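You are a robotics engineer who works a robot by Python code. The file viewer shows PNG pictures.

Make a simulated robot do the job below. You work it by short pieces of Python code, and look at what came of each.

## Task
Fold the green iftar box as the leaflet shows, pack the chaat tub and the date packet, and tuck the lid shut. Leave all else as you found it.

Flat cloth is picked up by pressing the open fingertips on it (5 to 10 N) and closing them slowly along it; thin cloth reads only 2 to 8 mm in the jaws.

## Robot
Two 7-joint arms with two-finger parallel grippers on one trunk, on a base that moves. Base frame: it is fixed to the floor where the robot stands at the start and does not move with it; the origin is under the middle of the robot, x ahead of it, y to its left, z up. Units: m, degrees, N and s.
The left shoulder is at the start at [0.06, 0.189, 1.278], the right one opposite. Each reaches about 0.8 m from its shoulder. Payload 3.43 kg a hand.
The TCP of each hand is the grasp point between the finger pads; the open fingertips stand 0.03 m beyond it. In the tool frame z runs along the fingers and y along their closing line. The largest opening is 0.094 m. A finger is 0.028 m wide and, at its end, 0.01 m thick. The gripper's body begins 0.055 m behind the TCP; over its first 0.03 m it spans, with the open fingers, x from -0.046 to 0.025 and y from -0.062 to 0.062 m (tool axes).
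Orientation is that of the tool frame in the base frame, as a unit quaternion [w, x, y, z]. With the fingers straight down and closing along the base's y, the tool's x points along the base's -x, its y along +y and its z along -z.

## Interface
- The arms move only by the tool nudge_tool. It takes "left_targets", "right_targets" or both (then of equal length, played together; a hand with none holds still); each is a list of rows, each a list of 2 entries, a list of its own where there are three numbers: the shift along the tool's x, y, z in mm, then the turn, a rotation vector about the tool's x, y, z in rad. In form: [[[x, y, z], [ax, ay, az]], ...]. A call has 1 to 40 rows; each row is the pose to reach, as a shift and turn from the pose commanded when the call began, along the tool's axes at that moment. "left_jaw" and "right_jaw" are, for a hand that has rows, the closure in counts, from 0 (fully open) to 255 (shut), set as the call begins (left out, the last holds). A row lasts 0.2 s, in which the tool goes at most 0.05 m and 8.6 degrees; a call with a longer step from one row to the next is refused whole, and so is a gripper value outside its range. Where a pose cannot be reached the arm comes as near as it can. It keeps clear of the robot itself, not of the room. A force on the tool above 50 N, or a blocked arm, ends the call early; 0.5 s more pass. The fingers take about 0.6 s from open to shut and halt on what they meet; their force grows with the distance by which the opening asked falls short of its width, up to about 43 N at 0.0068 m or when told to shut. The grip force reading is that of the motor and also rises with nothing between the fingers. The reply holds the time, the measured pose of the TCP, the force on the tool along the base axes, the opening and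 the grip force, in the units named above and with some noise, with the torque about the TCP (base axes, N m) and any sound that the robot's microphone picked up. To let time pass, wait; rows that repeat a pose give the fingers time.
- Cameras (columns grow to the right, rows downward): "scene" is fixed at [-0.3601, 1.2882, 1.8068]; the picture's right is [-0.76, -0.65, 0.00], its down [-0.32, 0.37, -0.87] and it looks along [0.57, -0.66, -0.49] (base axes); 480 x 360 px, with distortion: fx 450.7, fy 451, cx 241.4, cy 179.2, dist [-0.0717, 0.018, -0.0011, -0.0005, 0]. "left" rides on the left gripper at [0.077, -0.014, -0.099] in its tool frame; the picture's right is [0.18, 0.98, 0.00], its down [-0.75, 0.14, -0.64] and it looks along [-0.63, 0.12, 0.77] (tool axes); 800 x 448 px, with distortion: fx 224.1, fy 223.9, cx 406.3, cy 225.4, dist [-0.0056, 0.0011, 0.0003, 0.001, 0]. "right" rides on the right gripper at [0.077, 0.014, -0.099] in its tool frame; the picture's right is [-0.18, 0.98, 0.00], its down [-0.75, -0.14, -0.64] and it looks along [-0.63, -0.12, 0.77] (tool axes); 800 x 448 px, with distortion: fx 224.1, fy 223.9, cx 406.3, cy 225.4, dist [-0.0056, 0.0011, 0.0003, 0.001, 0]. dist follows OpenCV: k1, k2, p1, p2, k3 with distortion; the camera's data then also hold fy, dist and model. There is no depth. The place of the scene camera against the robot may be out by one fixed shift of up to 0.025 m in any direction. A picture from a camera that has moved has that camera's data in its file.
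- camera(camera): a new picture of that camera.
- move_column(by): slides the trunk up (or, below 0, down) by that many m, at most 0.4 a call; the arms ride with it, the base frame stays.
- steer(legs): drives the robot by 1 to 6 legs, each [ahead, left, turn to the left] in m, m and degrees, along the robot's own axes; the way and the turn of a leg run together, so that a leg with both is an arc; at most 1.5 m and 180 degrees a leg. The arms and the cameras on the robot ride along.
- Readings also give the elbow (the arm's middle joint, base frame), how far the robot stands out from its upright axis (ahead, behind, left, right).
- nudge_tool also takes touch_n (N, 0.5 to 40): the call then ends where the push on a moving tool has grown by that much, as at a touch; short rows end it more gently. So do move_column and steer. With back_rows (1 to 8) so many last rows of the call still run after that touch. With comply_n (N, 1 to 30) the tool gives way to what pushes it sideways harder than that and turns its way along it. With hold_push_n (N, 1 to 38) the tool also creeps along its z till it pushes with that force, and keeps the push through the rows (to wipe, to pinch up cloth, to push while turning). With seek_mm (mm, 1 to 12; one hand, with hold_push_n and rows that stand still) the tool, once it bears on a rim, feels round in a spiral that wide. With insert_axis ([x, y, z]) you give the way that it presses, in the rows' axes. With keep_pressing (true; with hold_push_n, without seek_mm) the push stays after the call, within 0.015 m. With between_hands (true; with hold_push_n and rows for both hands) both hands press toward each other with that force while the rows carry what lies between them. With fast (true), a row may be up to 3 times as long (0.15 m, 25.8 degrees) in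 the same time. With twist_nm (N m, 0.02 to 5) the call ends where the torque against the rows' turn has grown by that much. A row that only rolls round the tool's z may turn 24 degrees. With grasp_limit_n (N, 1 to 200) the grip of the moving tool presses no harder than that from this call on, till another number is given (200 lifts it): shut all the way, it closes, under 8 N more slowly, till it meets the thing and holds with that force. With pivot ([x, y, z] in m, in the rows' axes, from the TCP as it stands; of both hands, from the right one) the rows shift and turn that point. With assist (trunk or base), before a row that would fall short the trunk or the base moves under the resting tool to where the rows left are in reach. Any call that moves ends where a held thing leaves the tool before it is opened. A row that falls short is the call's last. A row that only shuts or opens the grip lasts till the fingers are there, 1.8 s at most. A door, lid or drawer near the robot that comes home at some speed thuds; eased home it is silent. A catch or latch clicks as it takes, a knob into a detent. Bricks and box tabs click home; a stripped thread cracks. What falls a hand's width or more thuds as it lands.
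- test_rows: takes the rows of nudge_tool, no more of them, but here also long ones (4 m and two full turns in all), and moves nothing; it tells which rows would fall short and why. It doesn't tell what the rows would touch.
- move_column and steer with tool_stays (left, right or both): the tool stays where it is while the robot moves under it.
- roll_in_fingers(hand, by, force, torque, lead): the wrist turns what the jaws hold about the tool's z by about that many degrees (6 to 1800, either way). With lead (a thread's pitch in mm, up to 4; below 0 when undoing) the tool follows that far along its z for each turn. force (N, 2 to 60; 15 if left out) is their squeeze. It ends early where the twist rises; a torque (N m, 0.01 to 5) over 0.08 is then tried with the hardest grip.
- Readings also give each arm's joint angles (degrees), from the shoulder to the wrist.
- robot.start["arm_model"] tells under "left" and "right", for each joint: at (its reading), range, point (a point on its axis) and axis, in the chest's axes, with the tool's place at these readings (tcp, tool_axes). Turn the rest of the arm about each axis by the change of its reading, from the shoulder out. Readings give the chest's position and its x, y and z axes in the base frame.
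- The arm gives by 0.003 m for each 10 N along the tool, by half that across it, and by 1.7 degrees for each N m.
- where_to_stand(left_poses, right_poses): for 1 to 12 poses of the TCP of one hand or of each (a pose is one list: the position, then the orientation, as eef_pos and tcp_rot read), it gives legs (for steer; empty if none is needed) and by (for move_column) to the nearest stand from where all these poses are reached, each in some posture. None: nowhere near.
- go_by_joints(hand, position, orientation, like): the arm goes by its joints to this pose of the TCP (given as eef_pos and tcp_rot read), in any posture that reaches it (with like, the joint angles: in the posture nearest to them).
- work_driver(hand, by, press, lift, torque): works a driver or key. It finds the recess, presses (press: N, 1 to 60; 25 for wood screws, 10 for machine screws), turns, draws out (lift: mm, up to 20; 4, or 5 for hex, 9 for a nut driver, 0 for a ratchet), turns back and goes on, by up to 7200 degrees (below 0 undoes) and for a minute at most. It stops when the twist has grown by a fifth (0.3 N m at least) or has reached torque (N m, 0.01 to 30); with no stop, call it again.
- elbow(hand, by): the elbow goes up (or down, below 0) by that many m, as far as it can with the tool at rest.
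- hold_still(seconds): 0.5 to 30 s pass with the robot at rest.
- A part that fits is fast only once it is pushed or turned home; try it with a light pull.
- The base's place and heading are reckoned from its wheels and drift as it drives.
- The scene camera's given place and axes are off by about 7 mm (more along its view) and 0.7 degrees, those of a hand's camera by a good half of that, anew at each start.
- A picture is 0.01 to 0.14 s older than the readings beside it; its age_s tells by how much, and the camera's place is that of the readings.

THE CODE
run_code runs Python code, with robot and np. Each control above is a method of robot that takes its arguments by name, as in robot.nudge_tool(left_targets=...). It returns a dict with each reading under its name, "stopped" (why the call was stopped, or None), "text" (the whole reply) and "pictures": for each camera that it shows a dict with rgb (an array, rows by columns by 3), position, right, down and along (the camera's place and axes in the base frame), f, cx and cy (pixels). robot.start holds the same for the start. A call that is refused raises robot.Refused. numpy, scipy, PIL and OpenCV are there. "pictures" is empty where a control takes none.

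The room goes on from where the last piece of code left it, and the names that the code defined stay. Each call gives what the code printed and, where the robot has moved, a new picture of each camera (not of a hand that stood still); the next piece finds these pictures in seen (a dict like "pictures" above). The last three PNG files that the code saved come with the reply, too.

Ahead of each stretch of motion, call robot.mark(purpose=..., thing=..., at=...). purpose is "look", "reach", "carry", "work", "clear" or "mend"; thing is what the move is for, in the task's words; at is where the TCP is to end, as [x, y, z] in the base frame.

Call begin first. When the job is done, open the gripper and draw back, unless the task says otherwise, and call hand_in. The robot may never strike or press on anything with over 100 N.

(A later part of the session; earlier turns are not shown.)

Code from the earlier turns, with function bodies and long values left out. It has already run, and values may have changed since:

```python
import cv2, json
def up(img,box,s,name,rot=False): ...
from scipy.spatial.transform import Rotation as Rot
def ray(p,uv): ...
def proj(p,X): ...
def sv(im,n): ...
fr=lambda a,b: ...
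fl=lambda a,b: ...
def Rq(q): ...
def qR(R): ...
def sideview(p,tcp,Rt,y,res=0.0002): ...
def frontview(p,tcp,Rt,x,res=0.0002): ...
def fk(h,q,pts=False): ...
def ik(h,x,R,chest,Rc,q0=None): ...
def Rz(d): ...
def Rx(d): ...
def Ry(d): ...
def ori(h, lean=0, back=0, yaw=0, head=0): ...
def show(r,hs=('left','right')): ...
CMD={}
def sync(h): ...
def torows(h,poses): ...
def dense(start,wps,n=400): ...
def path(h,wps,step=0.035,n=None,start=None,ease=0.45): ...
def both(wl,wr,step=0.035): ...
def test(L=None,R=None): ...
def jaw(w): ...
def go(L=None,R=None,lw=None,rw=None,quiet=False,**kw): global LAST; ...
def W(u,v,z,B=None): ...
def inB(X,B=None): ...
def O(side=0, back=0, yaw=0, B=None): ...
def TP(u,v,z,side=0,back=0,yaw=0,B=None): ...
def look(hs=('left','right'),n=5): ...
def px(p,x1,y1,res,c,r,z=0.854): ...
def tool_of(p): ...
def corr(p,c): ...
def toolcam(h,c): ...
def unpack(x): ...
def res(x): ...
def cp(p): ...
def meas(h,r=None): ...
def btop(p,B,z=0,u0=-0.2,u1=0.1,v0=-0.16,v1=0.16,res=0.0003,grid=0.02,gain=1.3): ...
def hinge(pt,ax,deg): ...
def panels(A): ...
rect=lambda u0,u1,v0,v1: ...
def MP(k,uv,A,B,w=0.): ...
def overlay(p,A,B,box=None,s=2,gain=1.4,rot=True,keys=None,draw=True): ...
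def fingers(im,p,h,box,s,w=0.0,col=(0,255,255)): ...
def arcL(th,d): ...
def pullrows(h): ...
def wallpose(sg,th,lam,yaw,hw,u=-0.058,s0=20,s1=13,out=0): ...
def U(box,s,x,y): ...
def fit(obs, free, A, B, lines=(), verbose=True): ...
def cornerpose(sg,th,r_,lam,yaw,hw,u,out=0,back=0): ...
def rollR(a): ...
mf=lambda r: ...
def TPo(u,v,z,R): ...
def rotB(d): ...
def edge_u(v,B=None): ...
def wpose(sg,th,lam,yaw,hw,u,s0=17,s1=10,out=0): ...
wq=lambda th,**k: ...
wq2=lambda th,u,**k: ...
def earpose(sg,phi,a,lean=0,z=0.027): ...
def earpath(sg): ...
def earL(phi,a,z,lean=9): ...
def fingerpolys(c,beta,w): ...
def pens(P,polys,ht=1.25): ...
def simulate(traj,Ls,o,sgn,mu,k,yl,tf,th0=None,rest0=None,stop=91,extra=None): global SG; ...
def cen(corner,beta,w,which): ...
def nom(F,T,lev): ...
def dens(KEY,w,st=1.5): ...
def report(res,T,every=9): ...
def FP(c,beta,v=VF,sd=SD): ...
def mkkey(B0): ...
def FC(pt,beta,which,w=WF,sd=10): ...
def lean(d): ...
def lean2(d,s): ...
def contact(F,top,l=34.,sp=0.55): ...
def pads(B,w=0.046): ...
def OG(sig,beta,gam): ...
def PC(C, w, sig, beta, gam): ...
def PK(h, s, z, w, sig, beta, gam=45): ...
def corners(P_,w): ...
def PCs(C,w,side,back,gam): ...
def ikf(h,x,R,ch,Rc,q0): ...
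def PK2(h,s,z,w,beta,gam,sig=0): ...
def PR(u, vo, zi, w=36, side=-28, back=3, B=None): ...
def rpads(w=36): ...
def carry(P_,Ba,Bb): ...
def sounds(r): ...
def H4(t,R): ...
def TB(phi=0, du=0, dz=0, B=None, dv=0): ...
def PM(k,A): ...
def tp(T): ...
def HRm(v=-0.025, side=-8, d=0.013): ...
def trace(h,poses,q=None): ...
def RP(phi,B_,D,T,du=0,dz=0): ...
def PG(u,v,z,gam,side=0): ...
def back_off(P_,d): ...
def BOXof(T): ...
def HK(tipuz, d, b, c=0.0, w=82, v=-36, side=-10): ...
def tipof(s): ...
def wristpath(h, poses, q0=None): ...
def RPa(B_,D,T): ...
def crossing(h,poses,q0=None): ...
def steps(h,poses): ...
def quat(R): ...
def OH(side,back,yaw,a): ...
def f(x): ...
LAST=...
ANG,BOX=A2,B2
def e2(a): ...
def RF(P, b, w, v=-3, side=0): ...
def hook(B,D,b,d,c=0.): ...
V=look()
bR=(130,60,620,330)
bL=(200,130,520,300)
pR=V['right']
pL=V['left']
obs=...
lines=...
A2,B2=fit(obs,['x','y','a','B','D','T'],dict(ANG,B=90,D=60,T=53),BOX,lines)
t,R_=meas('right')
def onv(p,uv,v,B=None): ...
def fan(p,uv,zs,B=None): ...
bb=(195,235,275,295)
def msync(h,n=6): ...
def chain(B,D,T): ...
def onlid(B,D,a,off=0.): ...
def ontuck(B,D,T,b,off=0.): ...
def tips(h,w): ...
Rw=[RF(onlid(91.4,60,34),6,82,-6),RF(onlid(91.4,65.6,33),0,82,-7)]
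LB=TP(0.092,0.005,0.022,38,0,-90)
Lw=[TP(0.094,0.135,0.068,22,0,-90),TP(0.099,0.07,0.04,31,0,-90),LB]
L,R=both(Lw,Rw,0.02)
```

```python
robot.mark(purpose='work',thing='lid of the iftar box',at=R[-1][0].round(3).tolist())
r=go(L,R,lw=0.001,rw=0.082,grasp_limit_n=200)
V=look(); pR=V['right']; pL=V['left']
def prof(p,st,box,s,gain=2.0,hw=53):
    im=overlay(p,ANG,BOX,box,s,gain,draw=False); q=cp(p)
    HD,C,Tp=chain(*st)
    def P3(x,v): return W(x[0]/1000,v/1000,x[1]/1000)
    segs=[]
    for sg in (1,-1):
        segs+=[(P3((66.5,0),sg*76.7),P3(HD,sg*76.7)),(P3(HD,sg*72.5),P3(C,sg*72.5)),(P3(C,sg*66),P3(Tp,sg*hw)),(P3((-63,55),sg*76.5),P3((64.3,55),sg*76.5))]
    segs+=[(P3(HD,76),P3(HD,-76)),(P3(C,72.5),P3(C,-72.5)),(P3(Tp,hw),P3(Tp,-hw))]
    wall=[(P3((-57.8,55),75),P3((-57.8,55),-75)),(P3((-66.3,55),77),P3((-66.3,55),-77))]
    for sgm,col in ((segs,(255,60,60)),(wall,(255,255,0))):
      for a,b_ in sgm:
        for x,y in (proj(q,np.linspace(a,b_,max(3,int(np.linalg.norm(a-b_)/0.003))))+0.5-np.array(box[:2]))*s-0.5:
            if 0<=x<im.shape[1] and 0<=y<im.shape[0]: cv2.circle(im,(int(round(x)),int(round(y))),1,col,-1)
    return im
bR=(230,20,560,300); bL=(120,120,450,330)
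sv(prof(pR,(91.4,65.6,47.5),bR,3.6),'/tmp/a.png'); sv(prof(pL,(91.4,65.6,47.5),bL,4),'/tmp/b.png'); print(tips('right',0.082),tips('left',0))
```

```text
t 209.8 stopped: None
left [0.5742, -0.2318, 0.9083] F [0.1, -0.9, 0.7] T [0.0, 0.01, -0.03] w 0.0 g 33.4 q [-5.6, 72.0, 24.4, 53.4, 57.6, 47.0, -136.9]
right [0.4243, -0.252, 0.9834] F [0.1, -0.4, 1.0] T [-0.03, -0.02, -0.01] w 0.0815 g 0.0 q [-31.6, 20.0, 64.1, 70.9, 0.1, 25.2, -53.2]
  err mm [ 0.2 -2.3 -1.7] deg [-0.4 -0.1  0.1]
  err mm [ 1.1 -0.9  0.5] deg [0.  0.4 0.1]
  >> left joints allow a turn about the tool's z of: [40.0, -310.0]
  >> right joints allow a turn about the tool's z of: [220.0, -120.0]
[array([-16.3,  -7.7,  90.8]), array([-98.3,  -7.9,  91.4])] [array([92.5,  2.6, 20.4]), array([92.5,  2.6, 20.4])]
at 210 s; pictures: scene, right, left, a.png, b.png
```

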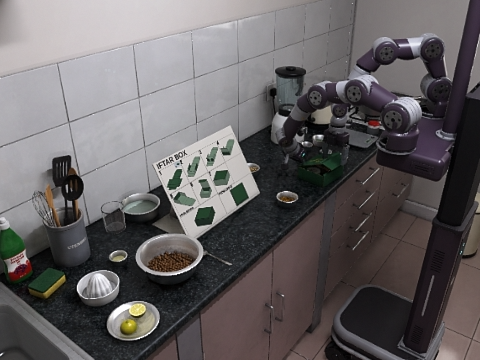

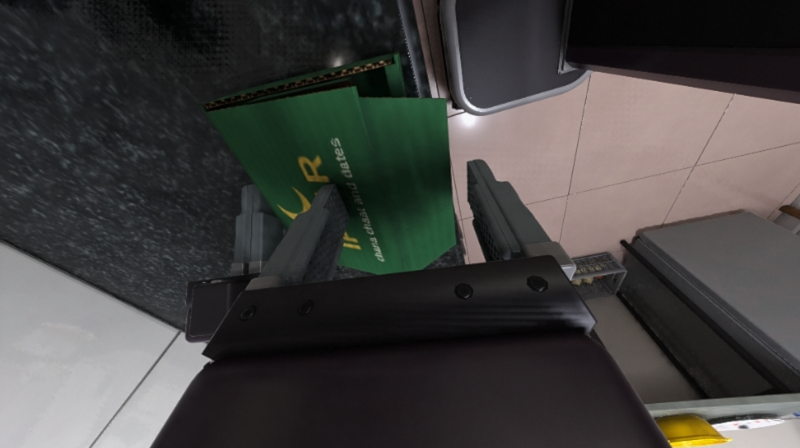

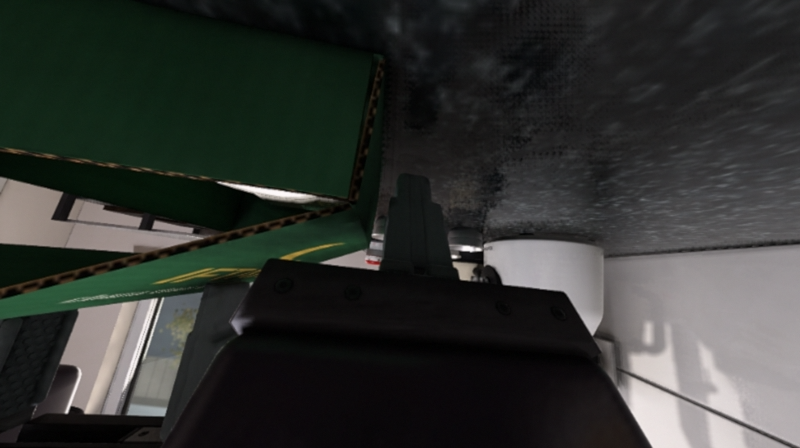

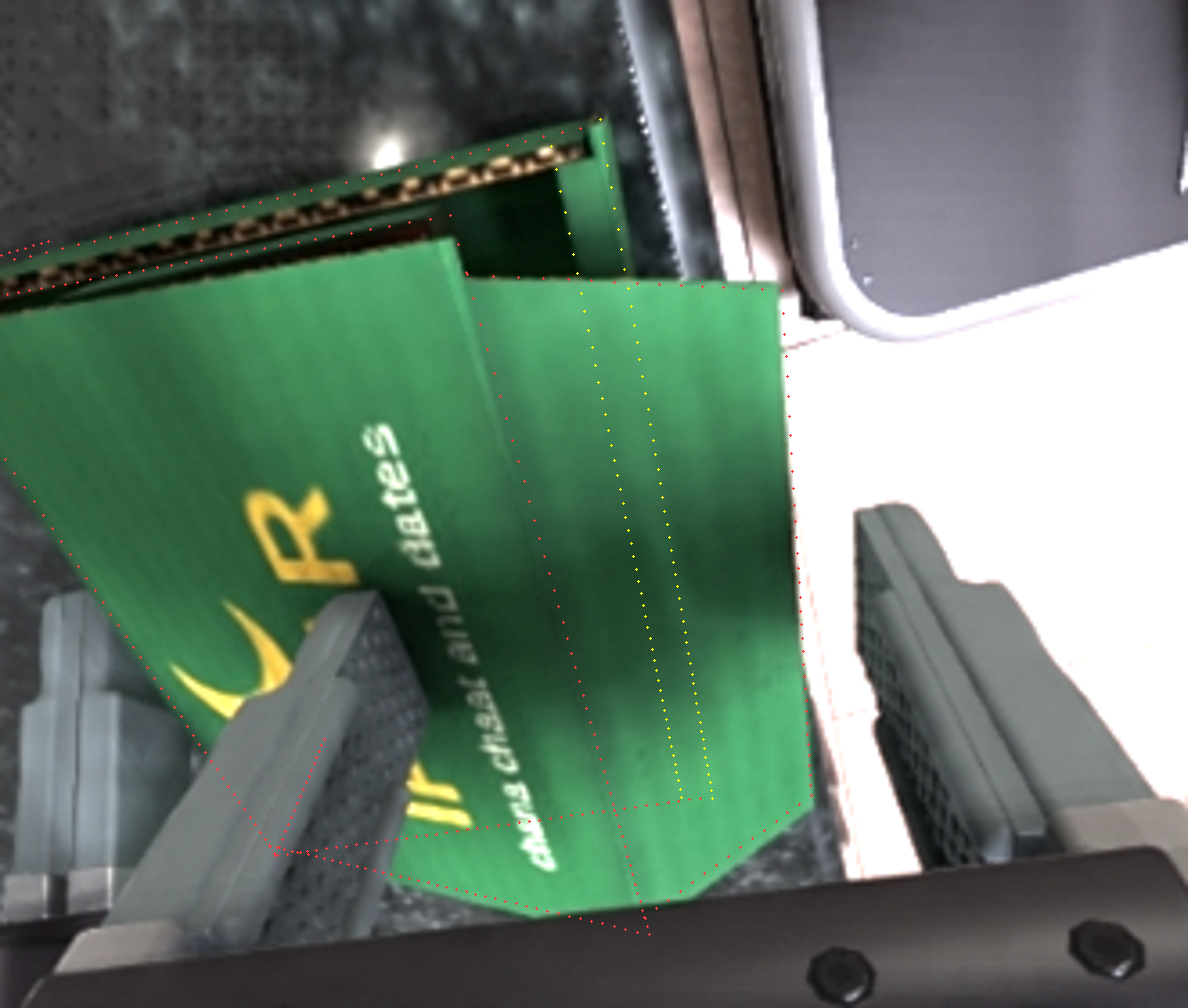

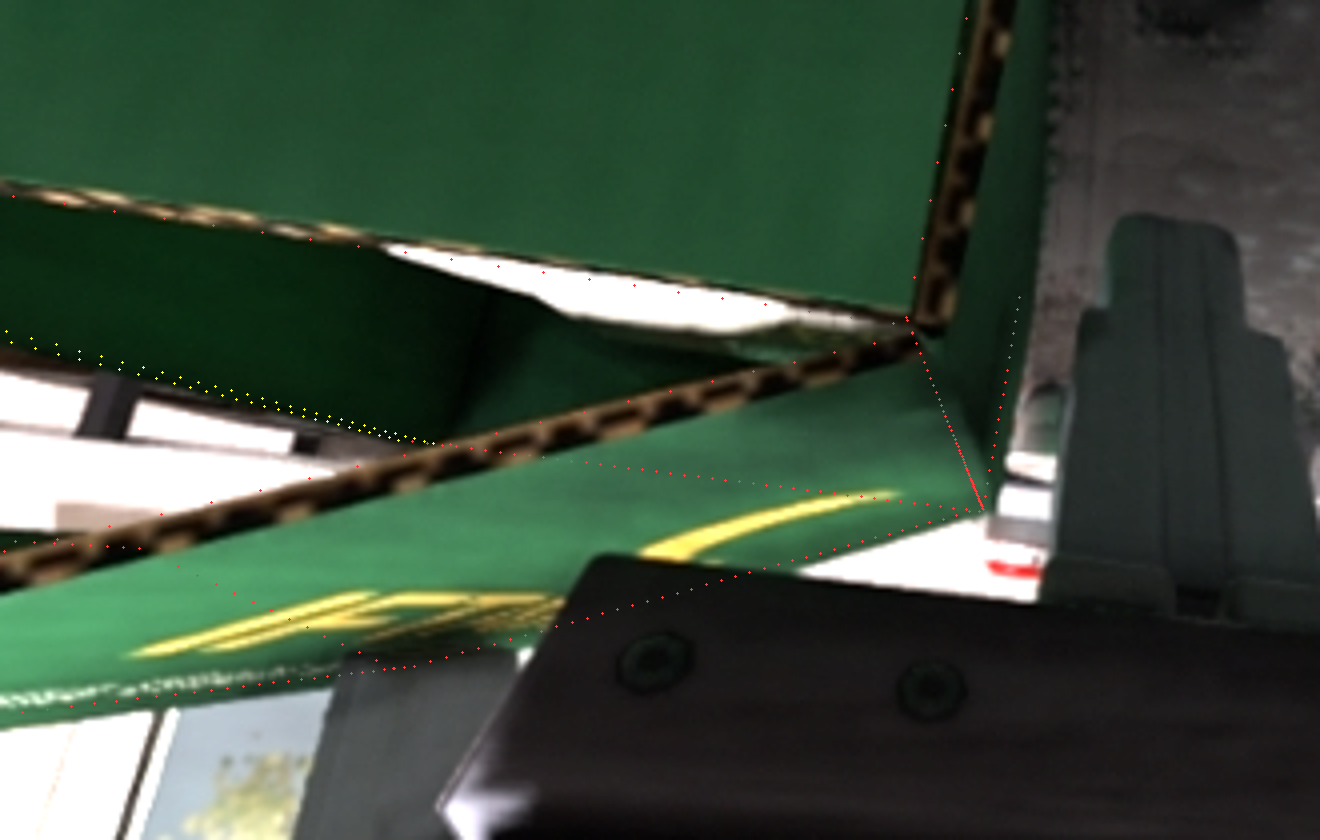

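```python
from scipy.optimize import brentq
msync('right')
def strad(B,D,T,bt,w,v=-7.5,off=0.):
    F=ontuck(B,D,T,bt); a=brentq(lambda a:np.linalg.norm(onlid(B,D,a,off)-F)-w,0,120); P=onlid(B,D,a,off)
    bk=np.degrees(np.arctan2(*(P-F)[::-1])); return RF(P,bk,w,v),(F.round(1),P.round(1),round(a,1),round(bk,1),chain(B,D,T)[2].round(1))
sts=[(91.4,65.6,47.5,30),(87,68.5,53,30),(83,71.5,63,30),(82.5,71.5,78,30),(82.5,71.5,90,30),(82.5,72,99,30)]
Wp=[]
for s_ in sts:
    p_,i_=strad(*s_,58); Wp.append(p_); print(s_,i_)
R=[CMD['right']]*3+path('right',Wp,0.0055,ease=0.3); print(len(R),steps('right',R)); test(None,R)
```

```text
(91.4, 65.6, 47.5, 30) (array([-75.8,  91. ]), array([-17.8,  90.8]), 32.5, np.float64(-0.2), array([-89.9,  83.5]))
(87, 68.5, 53, 30) (array([-69.4,  92. ]), array([-11.4,  92.3]), 33.8, np.float64(0.3), array([-83. ,  83.5]))
(83, 71.5, 63, 30) (array([-62.3,  89.6]), array([-4.3, 92.2]), 36.7, np.float64(2.6), array([-74.4,  79. ]))
(82.5, 71.5, 78, 30) (array([-56.2,  84.9]), array([ 1.6, 90.3]), 42.3, np.float64(5.3), array([-65.3,  71.7]))
(82.5, 71.5, 90, 30) (array([-51. ,  81.4]), array([ 6.7, 87.8]), 48.0, np.float64(6.3), array([-57.1,  66.6]))
(82.5, 72, 99, 30) (array([-46.9,  78.5]), array([10.7, 85.1]), 52.9, np.float64(6.6), array([-50.5,  62.9]))
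15 (np.float64(0.005), np.float64(0.9))
every row is in reach
at 210 s; pictures: scene
```

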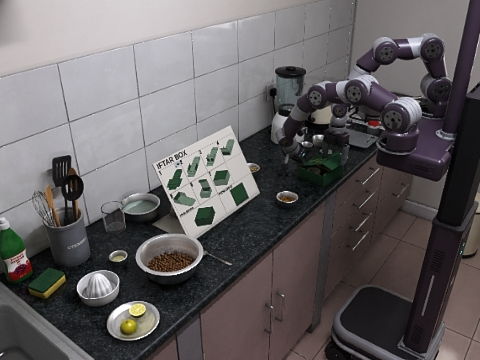

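```python
robot.mark(purpose='work',thing='tuck flap of the lid',at=R[-1][0].round(3).tolist())
r=go(None,R+[R[-1]],rw=0.058,touch_n=9)
print(r['left_force'])
V=look(); pR=V['right']; pL=V['left']
bR=(200,30,530,300); bL=(0,20,450,360)
sv(prof(pR,(82.5,72,99),bR,3.6),'/tmp/a.png'); sv(prof(pL,(82.5,72,99),bL,3),'/tmp/b.png'); print(tips('right',0.058),tips('left',0))
```

```text
t 213.5 stopped: None
right [0.4583, -0.2539, 0.9768] F [-1.0, 0.4, 1.5] T [0.03, 0.07, -0.04] w 0.0576 g 1.2 q [-30.8, 22.3, 64.6, 67.2, -11.3, 20.8, -43.4]
  err mm [-0.9  0.6  2.1] deg [-0.2 -0.   0. ]
  >> right joints allow a turn about the tool's z of: [220.0, -150.0]
[1.9, -0.5, -0.7]
[array([ 9.8, -7. , 87.2]), array([-47.8,  -7.1,  80.5])] [array([92.9,  3. , 20.5]), array([92.9,  3. , 20.5])]
at 214 s; pictures: scene, right, a.png, b.png
```

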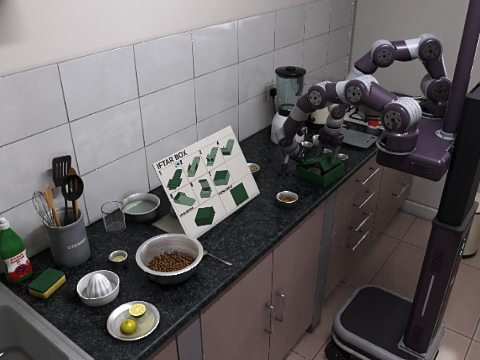

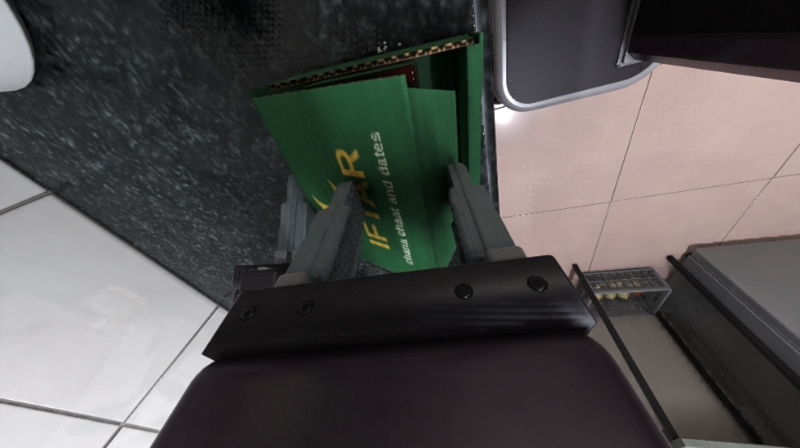

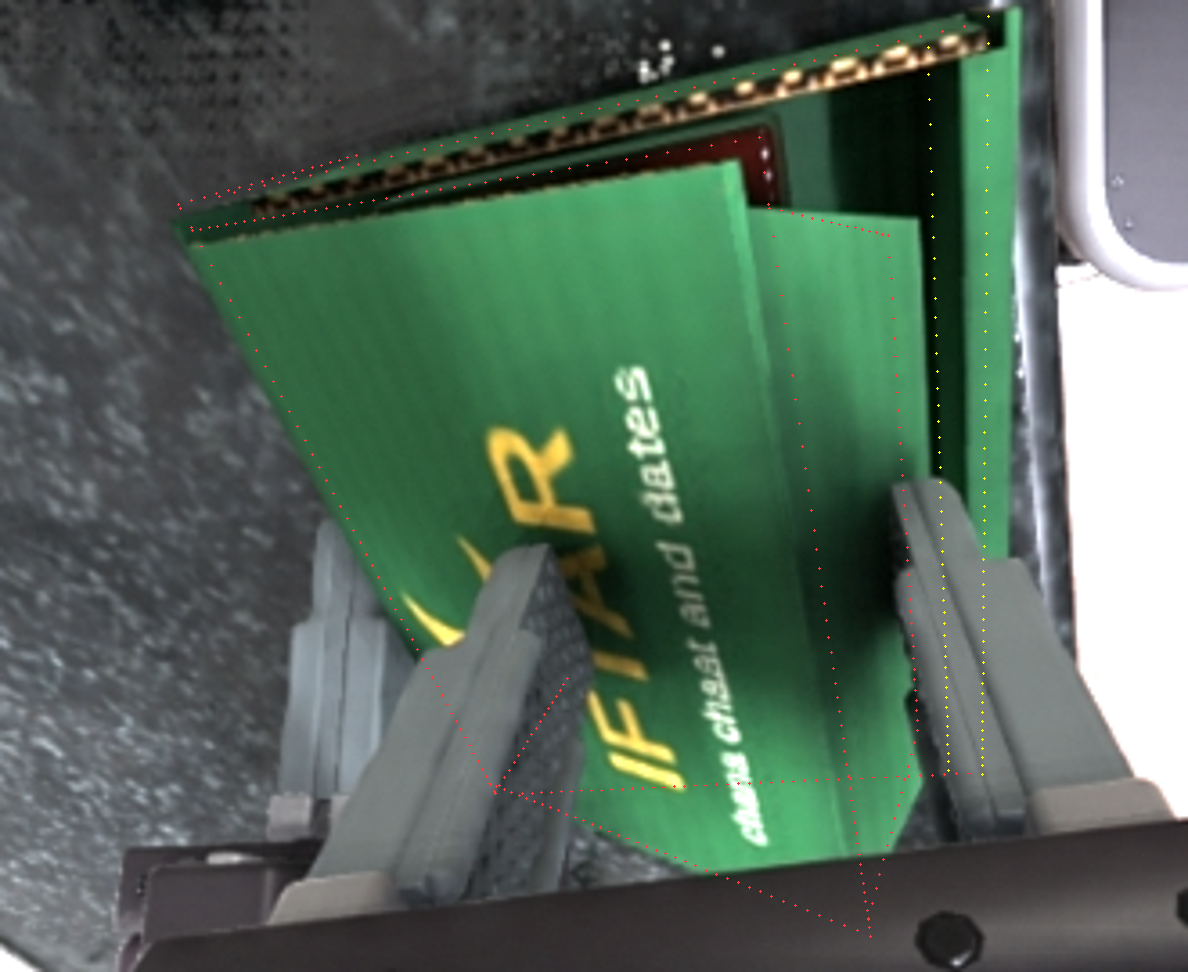

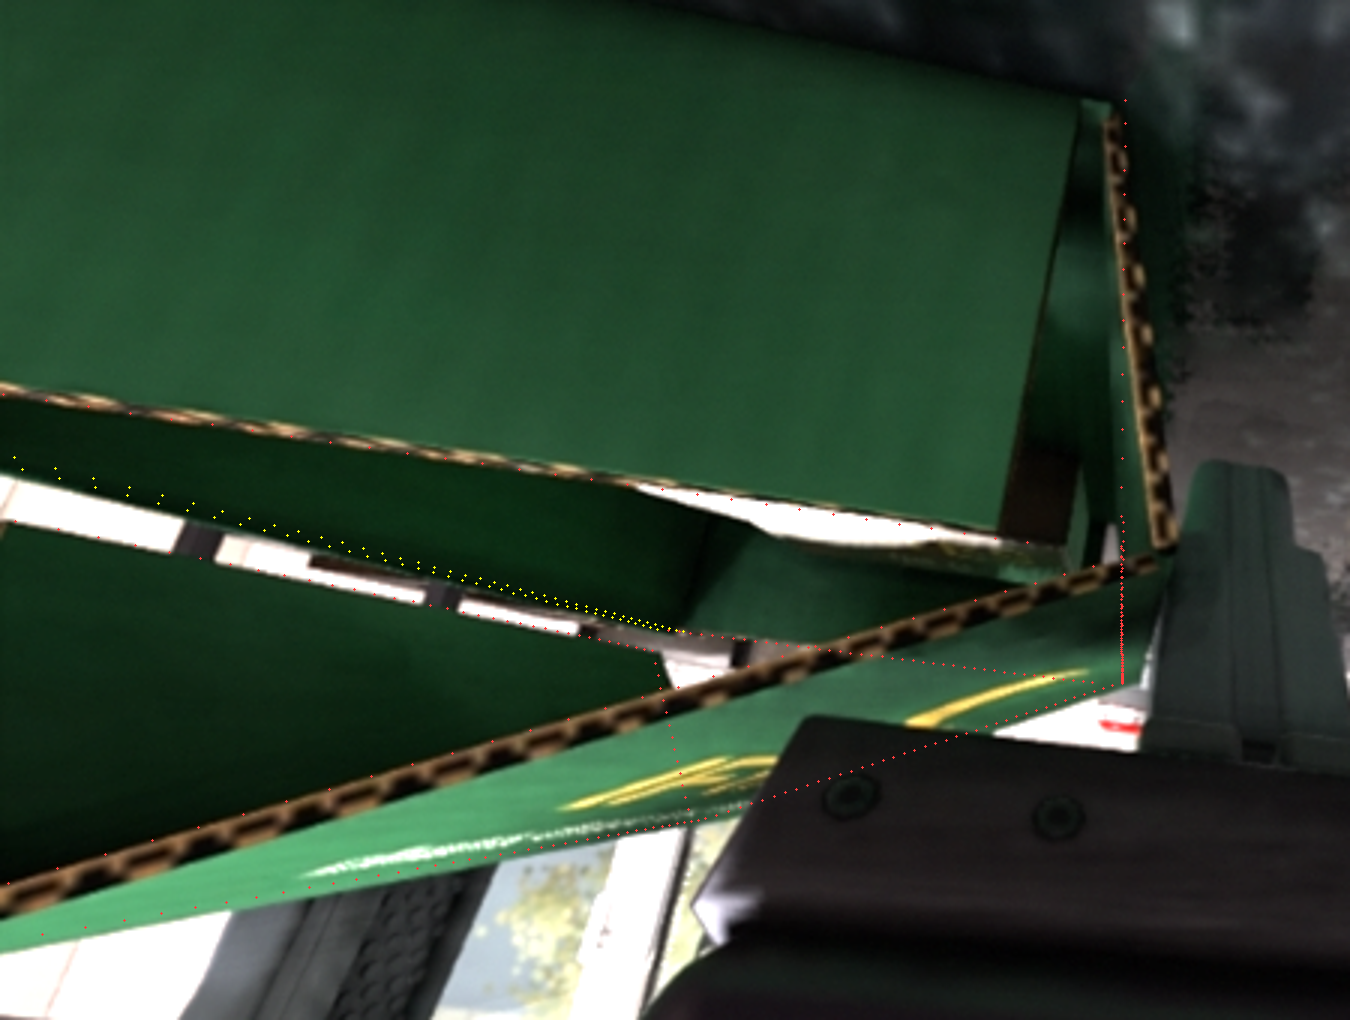

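```python
u_=lambda x,y:U(bR,3.6,x,y)
print('inner wall top',fan(pR,[u_(960,62),u_(966,470)],[55]),'outer',fan(pR,[u_(1018,10),u_(1008,550)],[55]))
print('tipline',fan(pR,[u_(918,218),u_(929,470),u_(920,770)],[60,63]))
print('corner',fan(pR,[u_(738,162),u_(843,860)],[104,107]))
print('hinge',fan(pR,[u_(185,246),u_(415,655)],[54]))
print('side top',fan(pR,[u_(255,205),u_(985,42)],[55]))
l_=lambda x,y:U(bL,3,x,y)
print('L lid edge',onv(pL,[l_(1160,556),l_(5,900)],72.5),'side',onv(pL,[l_(1000,530),l_(1078,103),l_(5,388)],77.5),'back',onv(pL,[l_(1113,115),l_(1165,545)],76.7))
print('L tip',onv(pL,[l_(661,652)],-53),onv(pL,[l_(5,522)],50))
print('L corner inner',onv(pL,[l_(690,628)],-75))
```

```text
inner wall top [[[-62.4, -72.4, 55.0], [-62.8, -8.2, 55.0]]] outer [[[-70.4, -76.9, 55.0], [-71.2, 10.8, 55.0]]]
tipline [[[-55.3, -54.1, 60.0], [-55.5, -11.4, 60.0], [-50.5, 69.6, 60.0]], [[-55.2, -54.6, 63.0], [-55.4, -12.8, 63.0], [-50.5, 66.6, 63.0]]]
corner [[[-34.4, -70.4, 104.0], [-33.7, 50.3, 104.0]], [[-34.8, -70.7, 107.0], [-34.1, 46.5, 107.0]]]
hinge [[[76.8, -70.4, 54.0], [75.1, 25.1, 54.0]]]
side top [[[58.4, -74.1, 55.0], [-65.9, -74.1, 55.0]]]
L lid edge [[ 77.8  53.2]
 [-11.4  96.1]] side [[ 61.7  54.4]
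 [ 61.5   2.7]
 [-21.2  54.7]] back [[65.4  2.4]
 [78.  53.2]]
L tip [[-48.2  63. ]] [[-55.5  62.8]]
L corner inner [[-56.1  53.7]]
at 214 s; pictures: none, as the robot has not moved
```

```python
BOX['c']=BOX['c']+(Rz(BOX['a'])@[-0.0038,0.001,0])[:2]; BOX['a']-=0.4
msync('right'); print(tips('right',0.058),tips('left',0))
def FF(F,B,D,w=58,v=-7.5,off=0.):
    F=np.array(F,float); a=brentq(lambda a:np.linalg.norm(onlid(B,D,a,off)-F)-w,15,120); P=onlid(B,D,a,off)
    bk=np.degrees(np.arctan2(*(P-F)[::-1])); return RF(P,bk,w,v),(F.round(1),P.round(1),round(a,1),round(bk,1))
Wp=[]
print(strad(76,78.5,90,28,58)[1])
for s_ in [(76,82,90.5,28),(76,85,90,27.5),(76.5,87.5,89,27)]:
    p_,i_=strad(*s_,58); Wp.append(p_); print(s_,i_)
for F,B_,D_ in [((-54,61),76.5,87.5),((-60,60),76.5,87.5)]:
    p_,i_=FF(F,B_,D_); Wp.append(p_); print(i_)
R=path('right',Wp,0.0055,ease=0.3); print(len(R),steps('right',R))
robot.mark(purpose='work',thing='tuck flap of the lid',at=R[-1][0].round(3).tolist())
r=go(None,R+[R[-1]],touch_n=7)
print(r['left_force'])
V=look(); pR=V['right']; pL=V['left']
bR=(200,30,530,300); bL=(0,20,450,360)
sv(prof(pR,(76.5,87.5,84),bR,3.6),'/tmp/a.png'); sv(prof(pL,(76.5,87.5,84),bL,3),'/tmp/b.png'); print(tips('right',0.058),tips('left',0))
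```

```text
[array([13.7, -7.9, 87.2]), array([-43.9,  -8.4,  80.5])] [array([96.7,  2.7, 20.5]), array([96.7,  2.7, 20.5])]
(array([-44.3,  81. ]), array([13.5, 85.5]), 49.2, np.float64(4.5), array([-51.1,  64.3]))
(76, 82, 90.5, 28) (array([-45.6,  73.3]), array([11.9, 81.4]), 49.5, np.float64(8.0), array([-51.2,  56.2]))
(76, 85, 90, 27.5) (array([-46.5,  67.2]), array([10.5, 77.8]), 49.5, np.float64(10.4), array([-51.6,  49.4]))
(76.5, 87.5, 89, 27) (array([-47.9,  61.4]), array([ 8.7, 74.3]), 49.3, np.float64(12.8), array([-52.5,  42.9]))
(array([-54.,  61.]), array([ 2. , 76.2]), 42.4, np.float64(15.2))
(array([-60.,  60.]), array([-4.9, 78.2]), 35.2, np.float64(18.2))
15 (np.float64(0.003), np.float64(0.9))
t 217.0 stopped: None
right [0.4363, -0.2518, 0.9606] F [0.4, -1.0, 1.4] T [-0.01, -0.11, -0.03] w 0.0576 g 0.6 q [-37.6, 10.9, 89.5, 55.4, -50.2, 16.4, 1.1]
  err mm [ 0.1 -0.8 -1.1] deg [-0.1 -0.  -0.2]
  >> right joints allow a turn about the tool's z of: [180.0, -260.0]
[0.3, -0.3, -0.6]
[array([-4.8, -8.4, 77.1]), array([-59.9,  -8.2,  58.9])] [array([96. ,  4.8, 20.2]), array([96. ,  4.8, 20.2])]
at 217 s; pictures: scene, right, a.png, b.png
```

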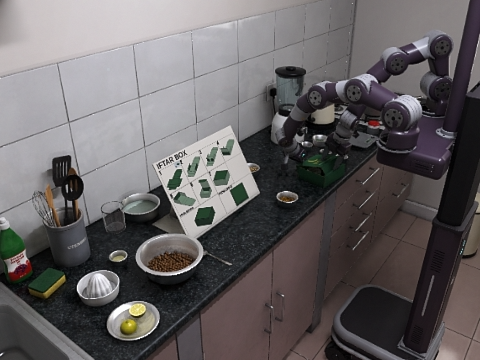

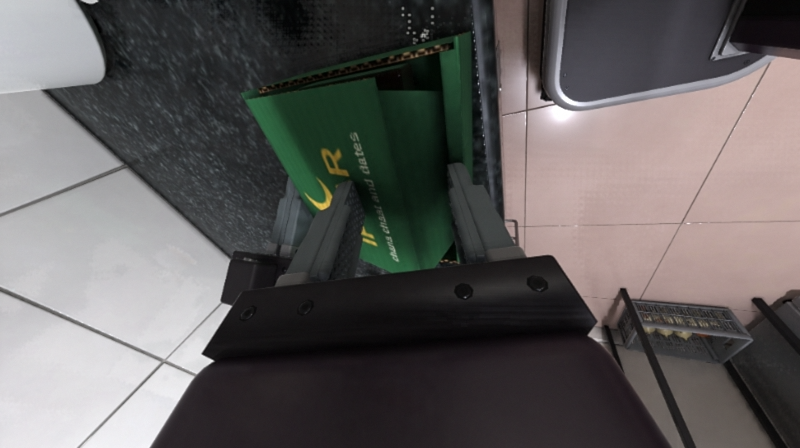

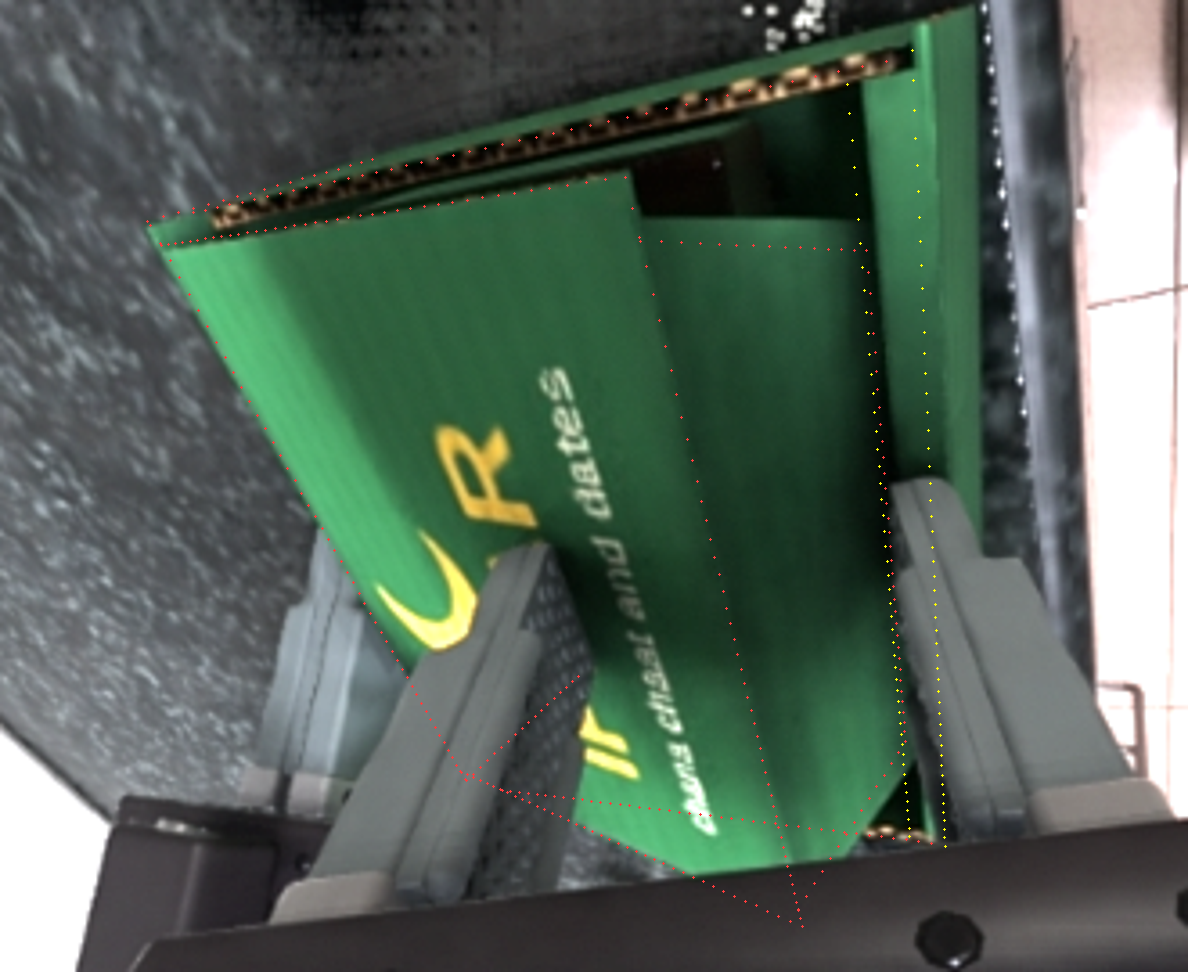

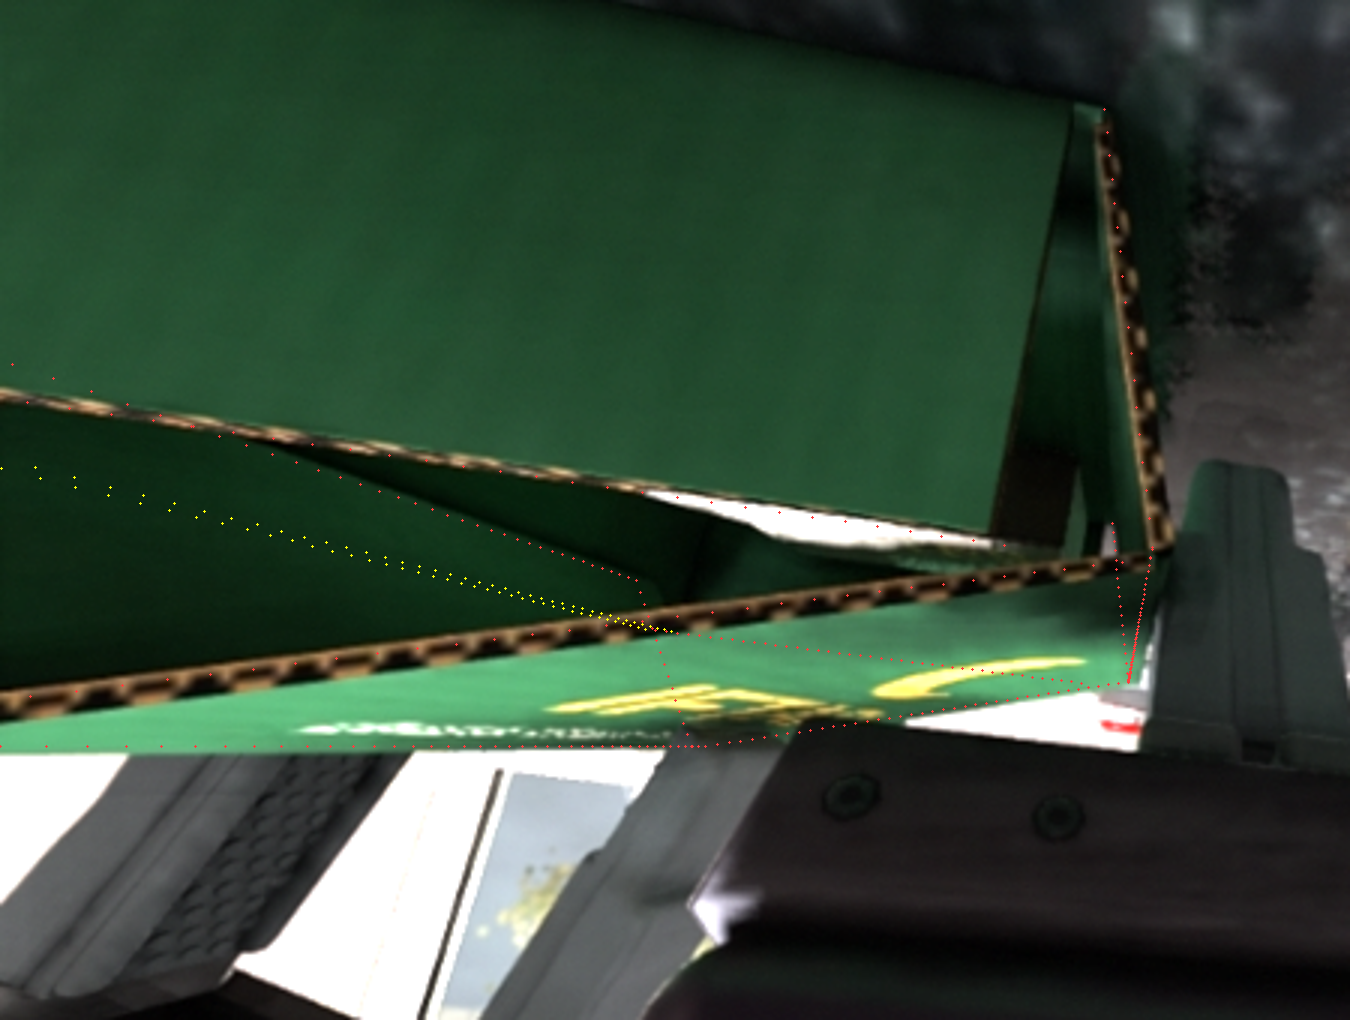

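```python
u_=lambda x,y:U(bR,3.6,x,y); l_=lambda x,y:U(bL,3,x,y)
print('inner wall top',fan(pR,[u_(861,85),u_(889,475)],[55]),'outer',fan(pR,[u_(928,25),u_(945,475)],[55]),'L side',onv(pL,[l_(992,530),l_(1072,105)],77.5))
BOX['c']=BOX['c']+(Rz(BOX['a'])@[-0.0013,0.0,0])[:2]
msync('right'); msync('left'); print(tips('right',0.058),tips('left',0))
def PIN(bk,z,u=-60.3,w=58,v=-8):
    # front fingertip's end rests on the front wall's top (outer corner at -66); z: height of that corner
    F=np.array([u,z+(u+66)*np.tan(np.radians(max(bk,0)))]); return RF(F+w*e2(bk),bk,w,v)
L0=CMD['left']; du=Rz(BOX['a'])[:,0]
R=path('right',[PIN(17.5,53.3),PIN(11,53.3)],n=6,ease=0.3)
L=[(L0[0]-du*x/1000,L0[1]) for x in (0,0.3,1.5,3,4.5,5.5)]
robot.mark(purpose='work',thing='lid of the iftar box',at=PIN(0,53)[0].round(3).tolist())
r=go(L+[L[-1]]*2,R+[R[-1]]*2)
print(tips('right',0.058),tips('left',0))
V=look(); pR=V['right']; pL=V['left']
sv(prof(pR,(81.5,89,88),bR,3.6),'/tmp/a.png'); sv(prof(pL,(81.5,89,88),bL,3),'/tmp/b.png')
```

```text
inner wall top [[[-59.6, -74.5, 55.0], [-59.5, -20.2, 55.0]]] outer [[[-68.4, -79.1, 55.0], [-68.9, -19.8, 55.0]]] L side [[63.1 53.9]
 [62.9  1.3]]
[array([-3.5, -8.4, 77.1]), array([-58.6,  -8.2,  58.9])] [array([97.3,  4.8, 20.2]), array([97.3,  4.8, 20.2])]
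t 218.6 stopped: None
left [0.5679, -0.2316, 0.9071] F [0.7, -0.7, -0.9] T [-0.01, 0.02, 0.02] w 0.0 g 33.5 q [-5.6, 72.0, 25.3, 53.6, 58.6, 46.4, -138.1]
right [0.4372, -0.2517, 0.9542] F [-1.7, 2.0, 6.0] T [-0.03, 0.15, 0.02] w 0.0576 g 0.1 q [-34.3, 23.3, 68.5, 69.1, -33.8, 12.4, -17.5]
  err mm [-1.  -0.3  0.4] deg [-0.1 -0.  -0. ]
  err mm [-0.8  0.4  2.2] deg [0.2 0.  0.2]
  >> left joints allow a turn about the tool's z of: [40.0, -310.0]
  >> right joints allow a turn about the tool's z of: [200.0, -250.0]
[array([-4.2, -7.4, 67.7]), array([-61.1,  -7.7,  56.7])] [array([90.7,  4.4, 20.6]), array([90.7,  4.4, 20.6])]
at 219 s; pictures: scene, right, left, a.png, b.png
```

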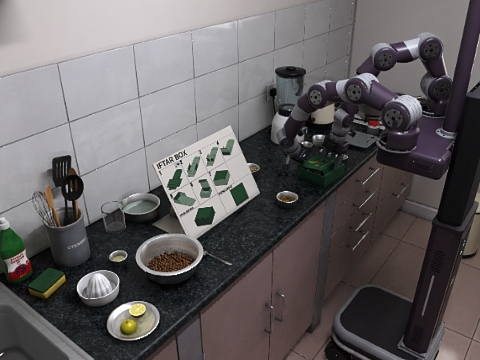

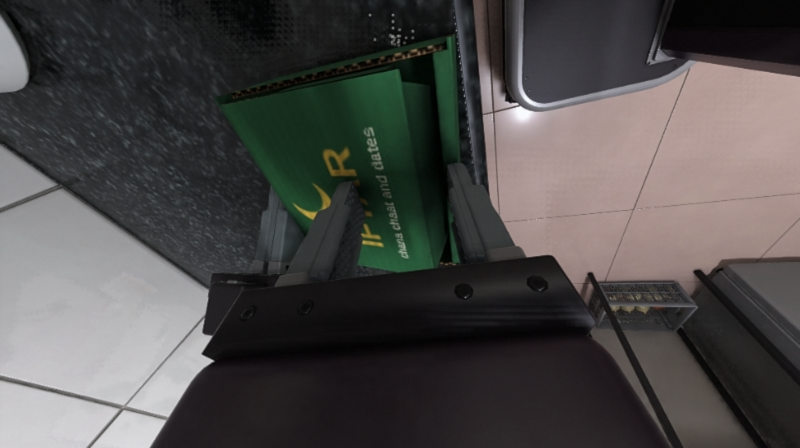

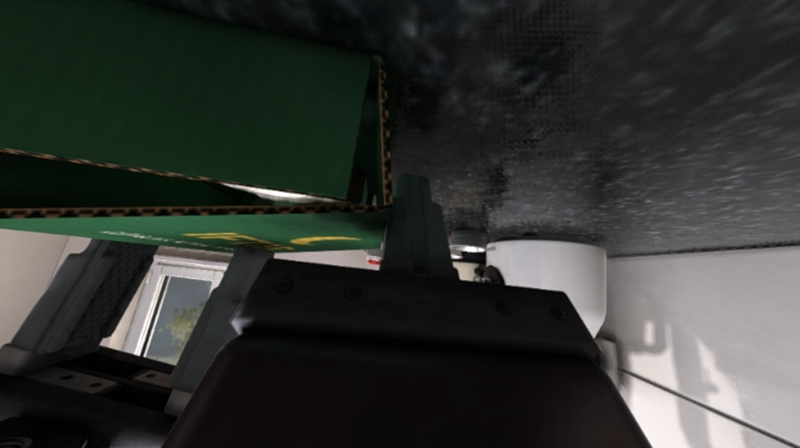

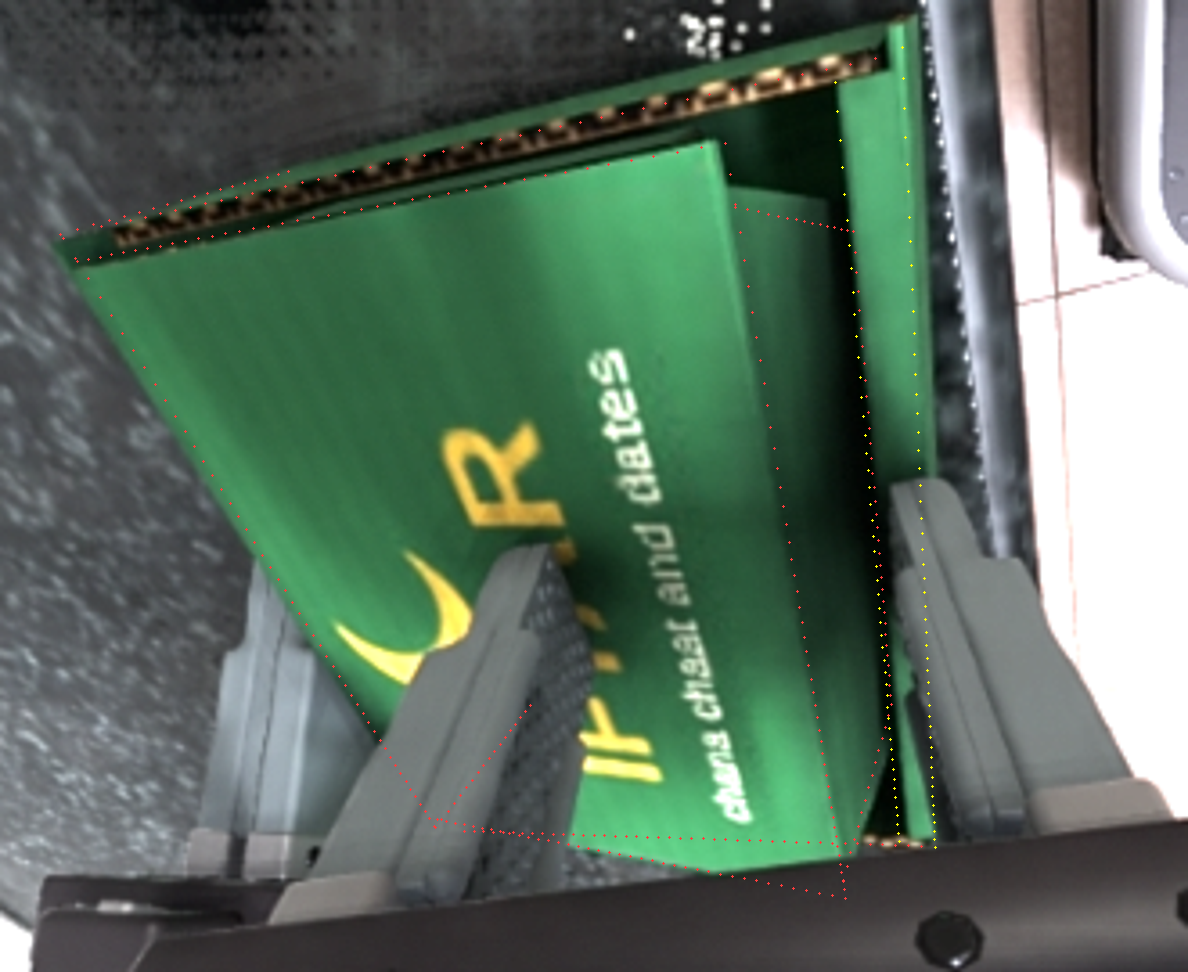

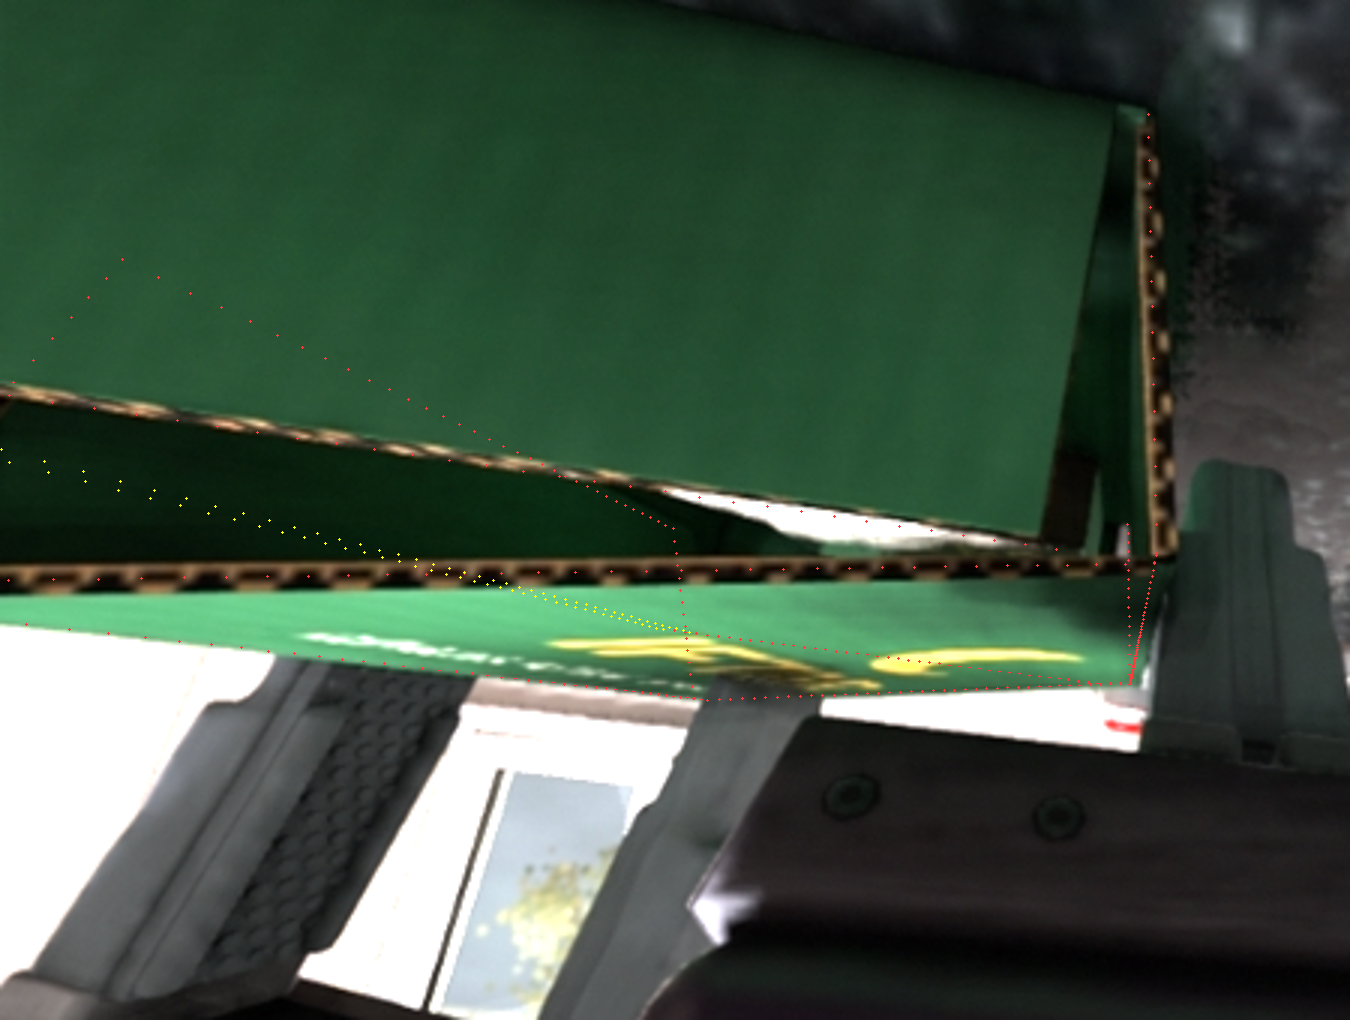

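```python
L0=CMD['left']
R=path('right',[PIN(5,53.0),PIN(0,52.6)],n=7,ease=0.3)
L=[(L0[0]-du*x/1000,L0[1]) for x in (1.3,2.8,4.4,5.9,7.2,8.2,8.8)]
r=go(L+[L[-1]]*3,R+[R[-1]]*3)
print(tips('right',0.058),tips('left',0))
V=look(); pR=V['right']; pL=V['left']
sv(prof(pR,(90,90,90),(170,30,500,300),3.6),'/tmp/a.png'); sv(prof(pL,(90,90,90),bL,3),'/tmp/b.png')
```

```text
t 220.7 stopped: None
left [0.5595, -0.2302, 0.9068] F [2.2, 0.7, 0.0] T [0.0, -0.01, 0.01] w 0.0 g 33.9 q [-5.5, 70.4, 27.2, 55.2, 60.0, 45.6, -140.3]
right [0.445, -0.252, 0.9489] F [-1.5, -0.4, 8.8] T [-0.01, 0.22, 0.01] w 0.0576 g 0.0 q [-29.9, 38.4, 46.3, 76.7, 0.7, 18.9, -55.0]
  err mm [-0.4 -1.3 -0.7] deg [-0.1 -0.  -0.1]
  err mm [0.6 2.7 3.2] deg [0.1 0.4 0.1]
  >> left joints allow a turn about the tool's z of: [40.0, -310.0]
  >> right joints allow a turn about the tool's z of: [220.0, -110.0]
[array([-2.1, -5.2, 55.5]), array([-60.1,  -5.3,  56. ])] [array([82.6,  3.4, 19.6]), array([82.6,  3.4, 19.6])]
at 221 s; pictures: scene, right, left, a.png, b.png
```

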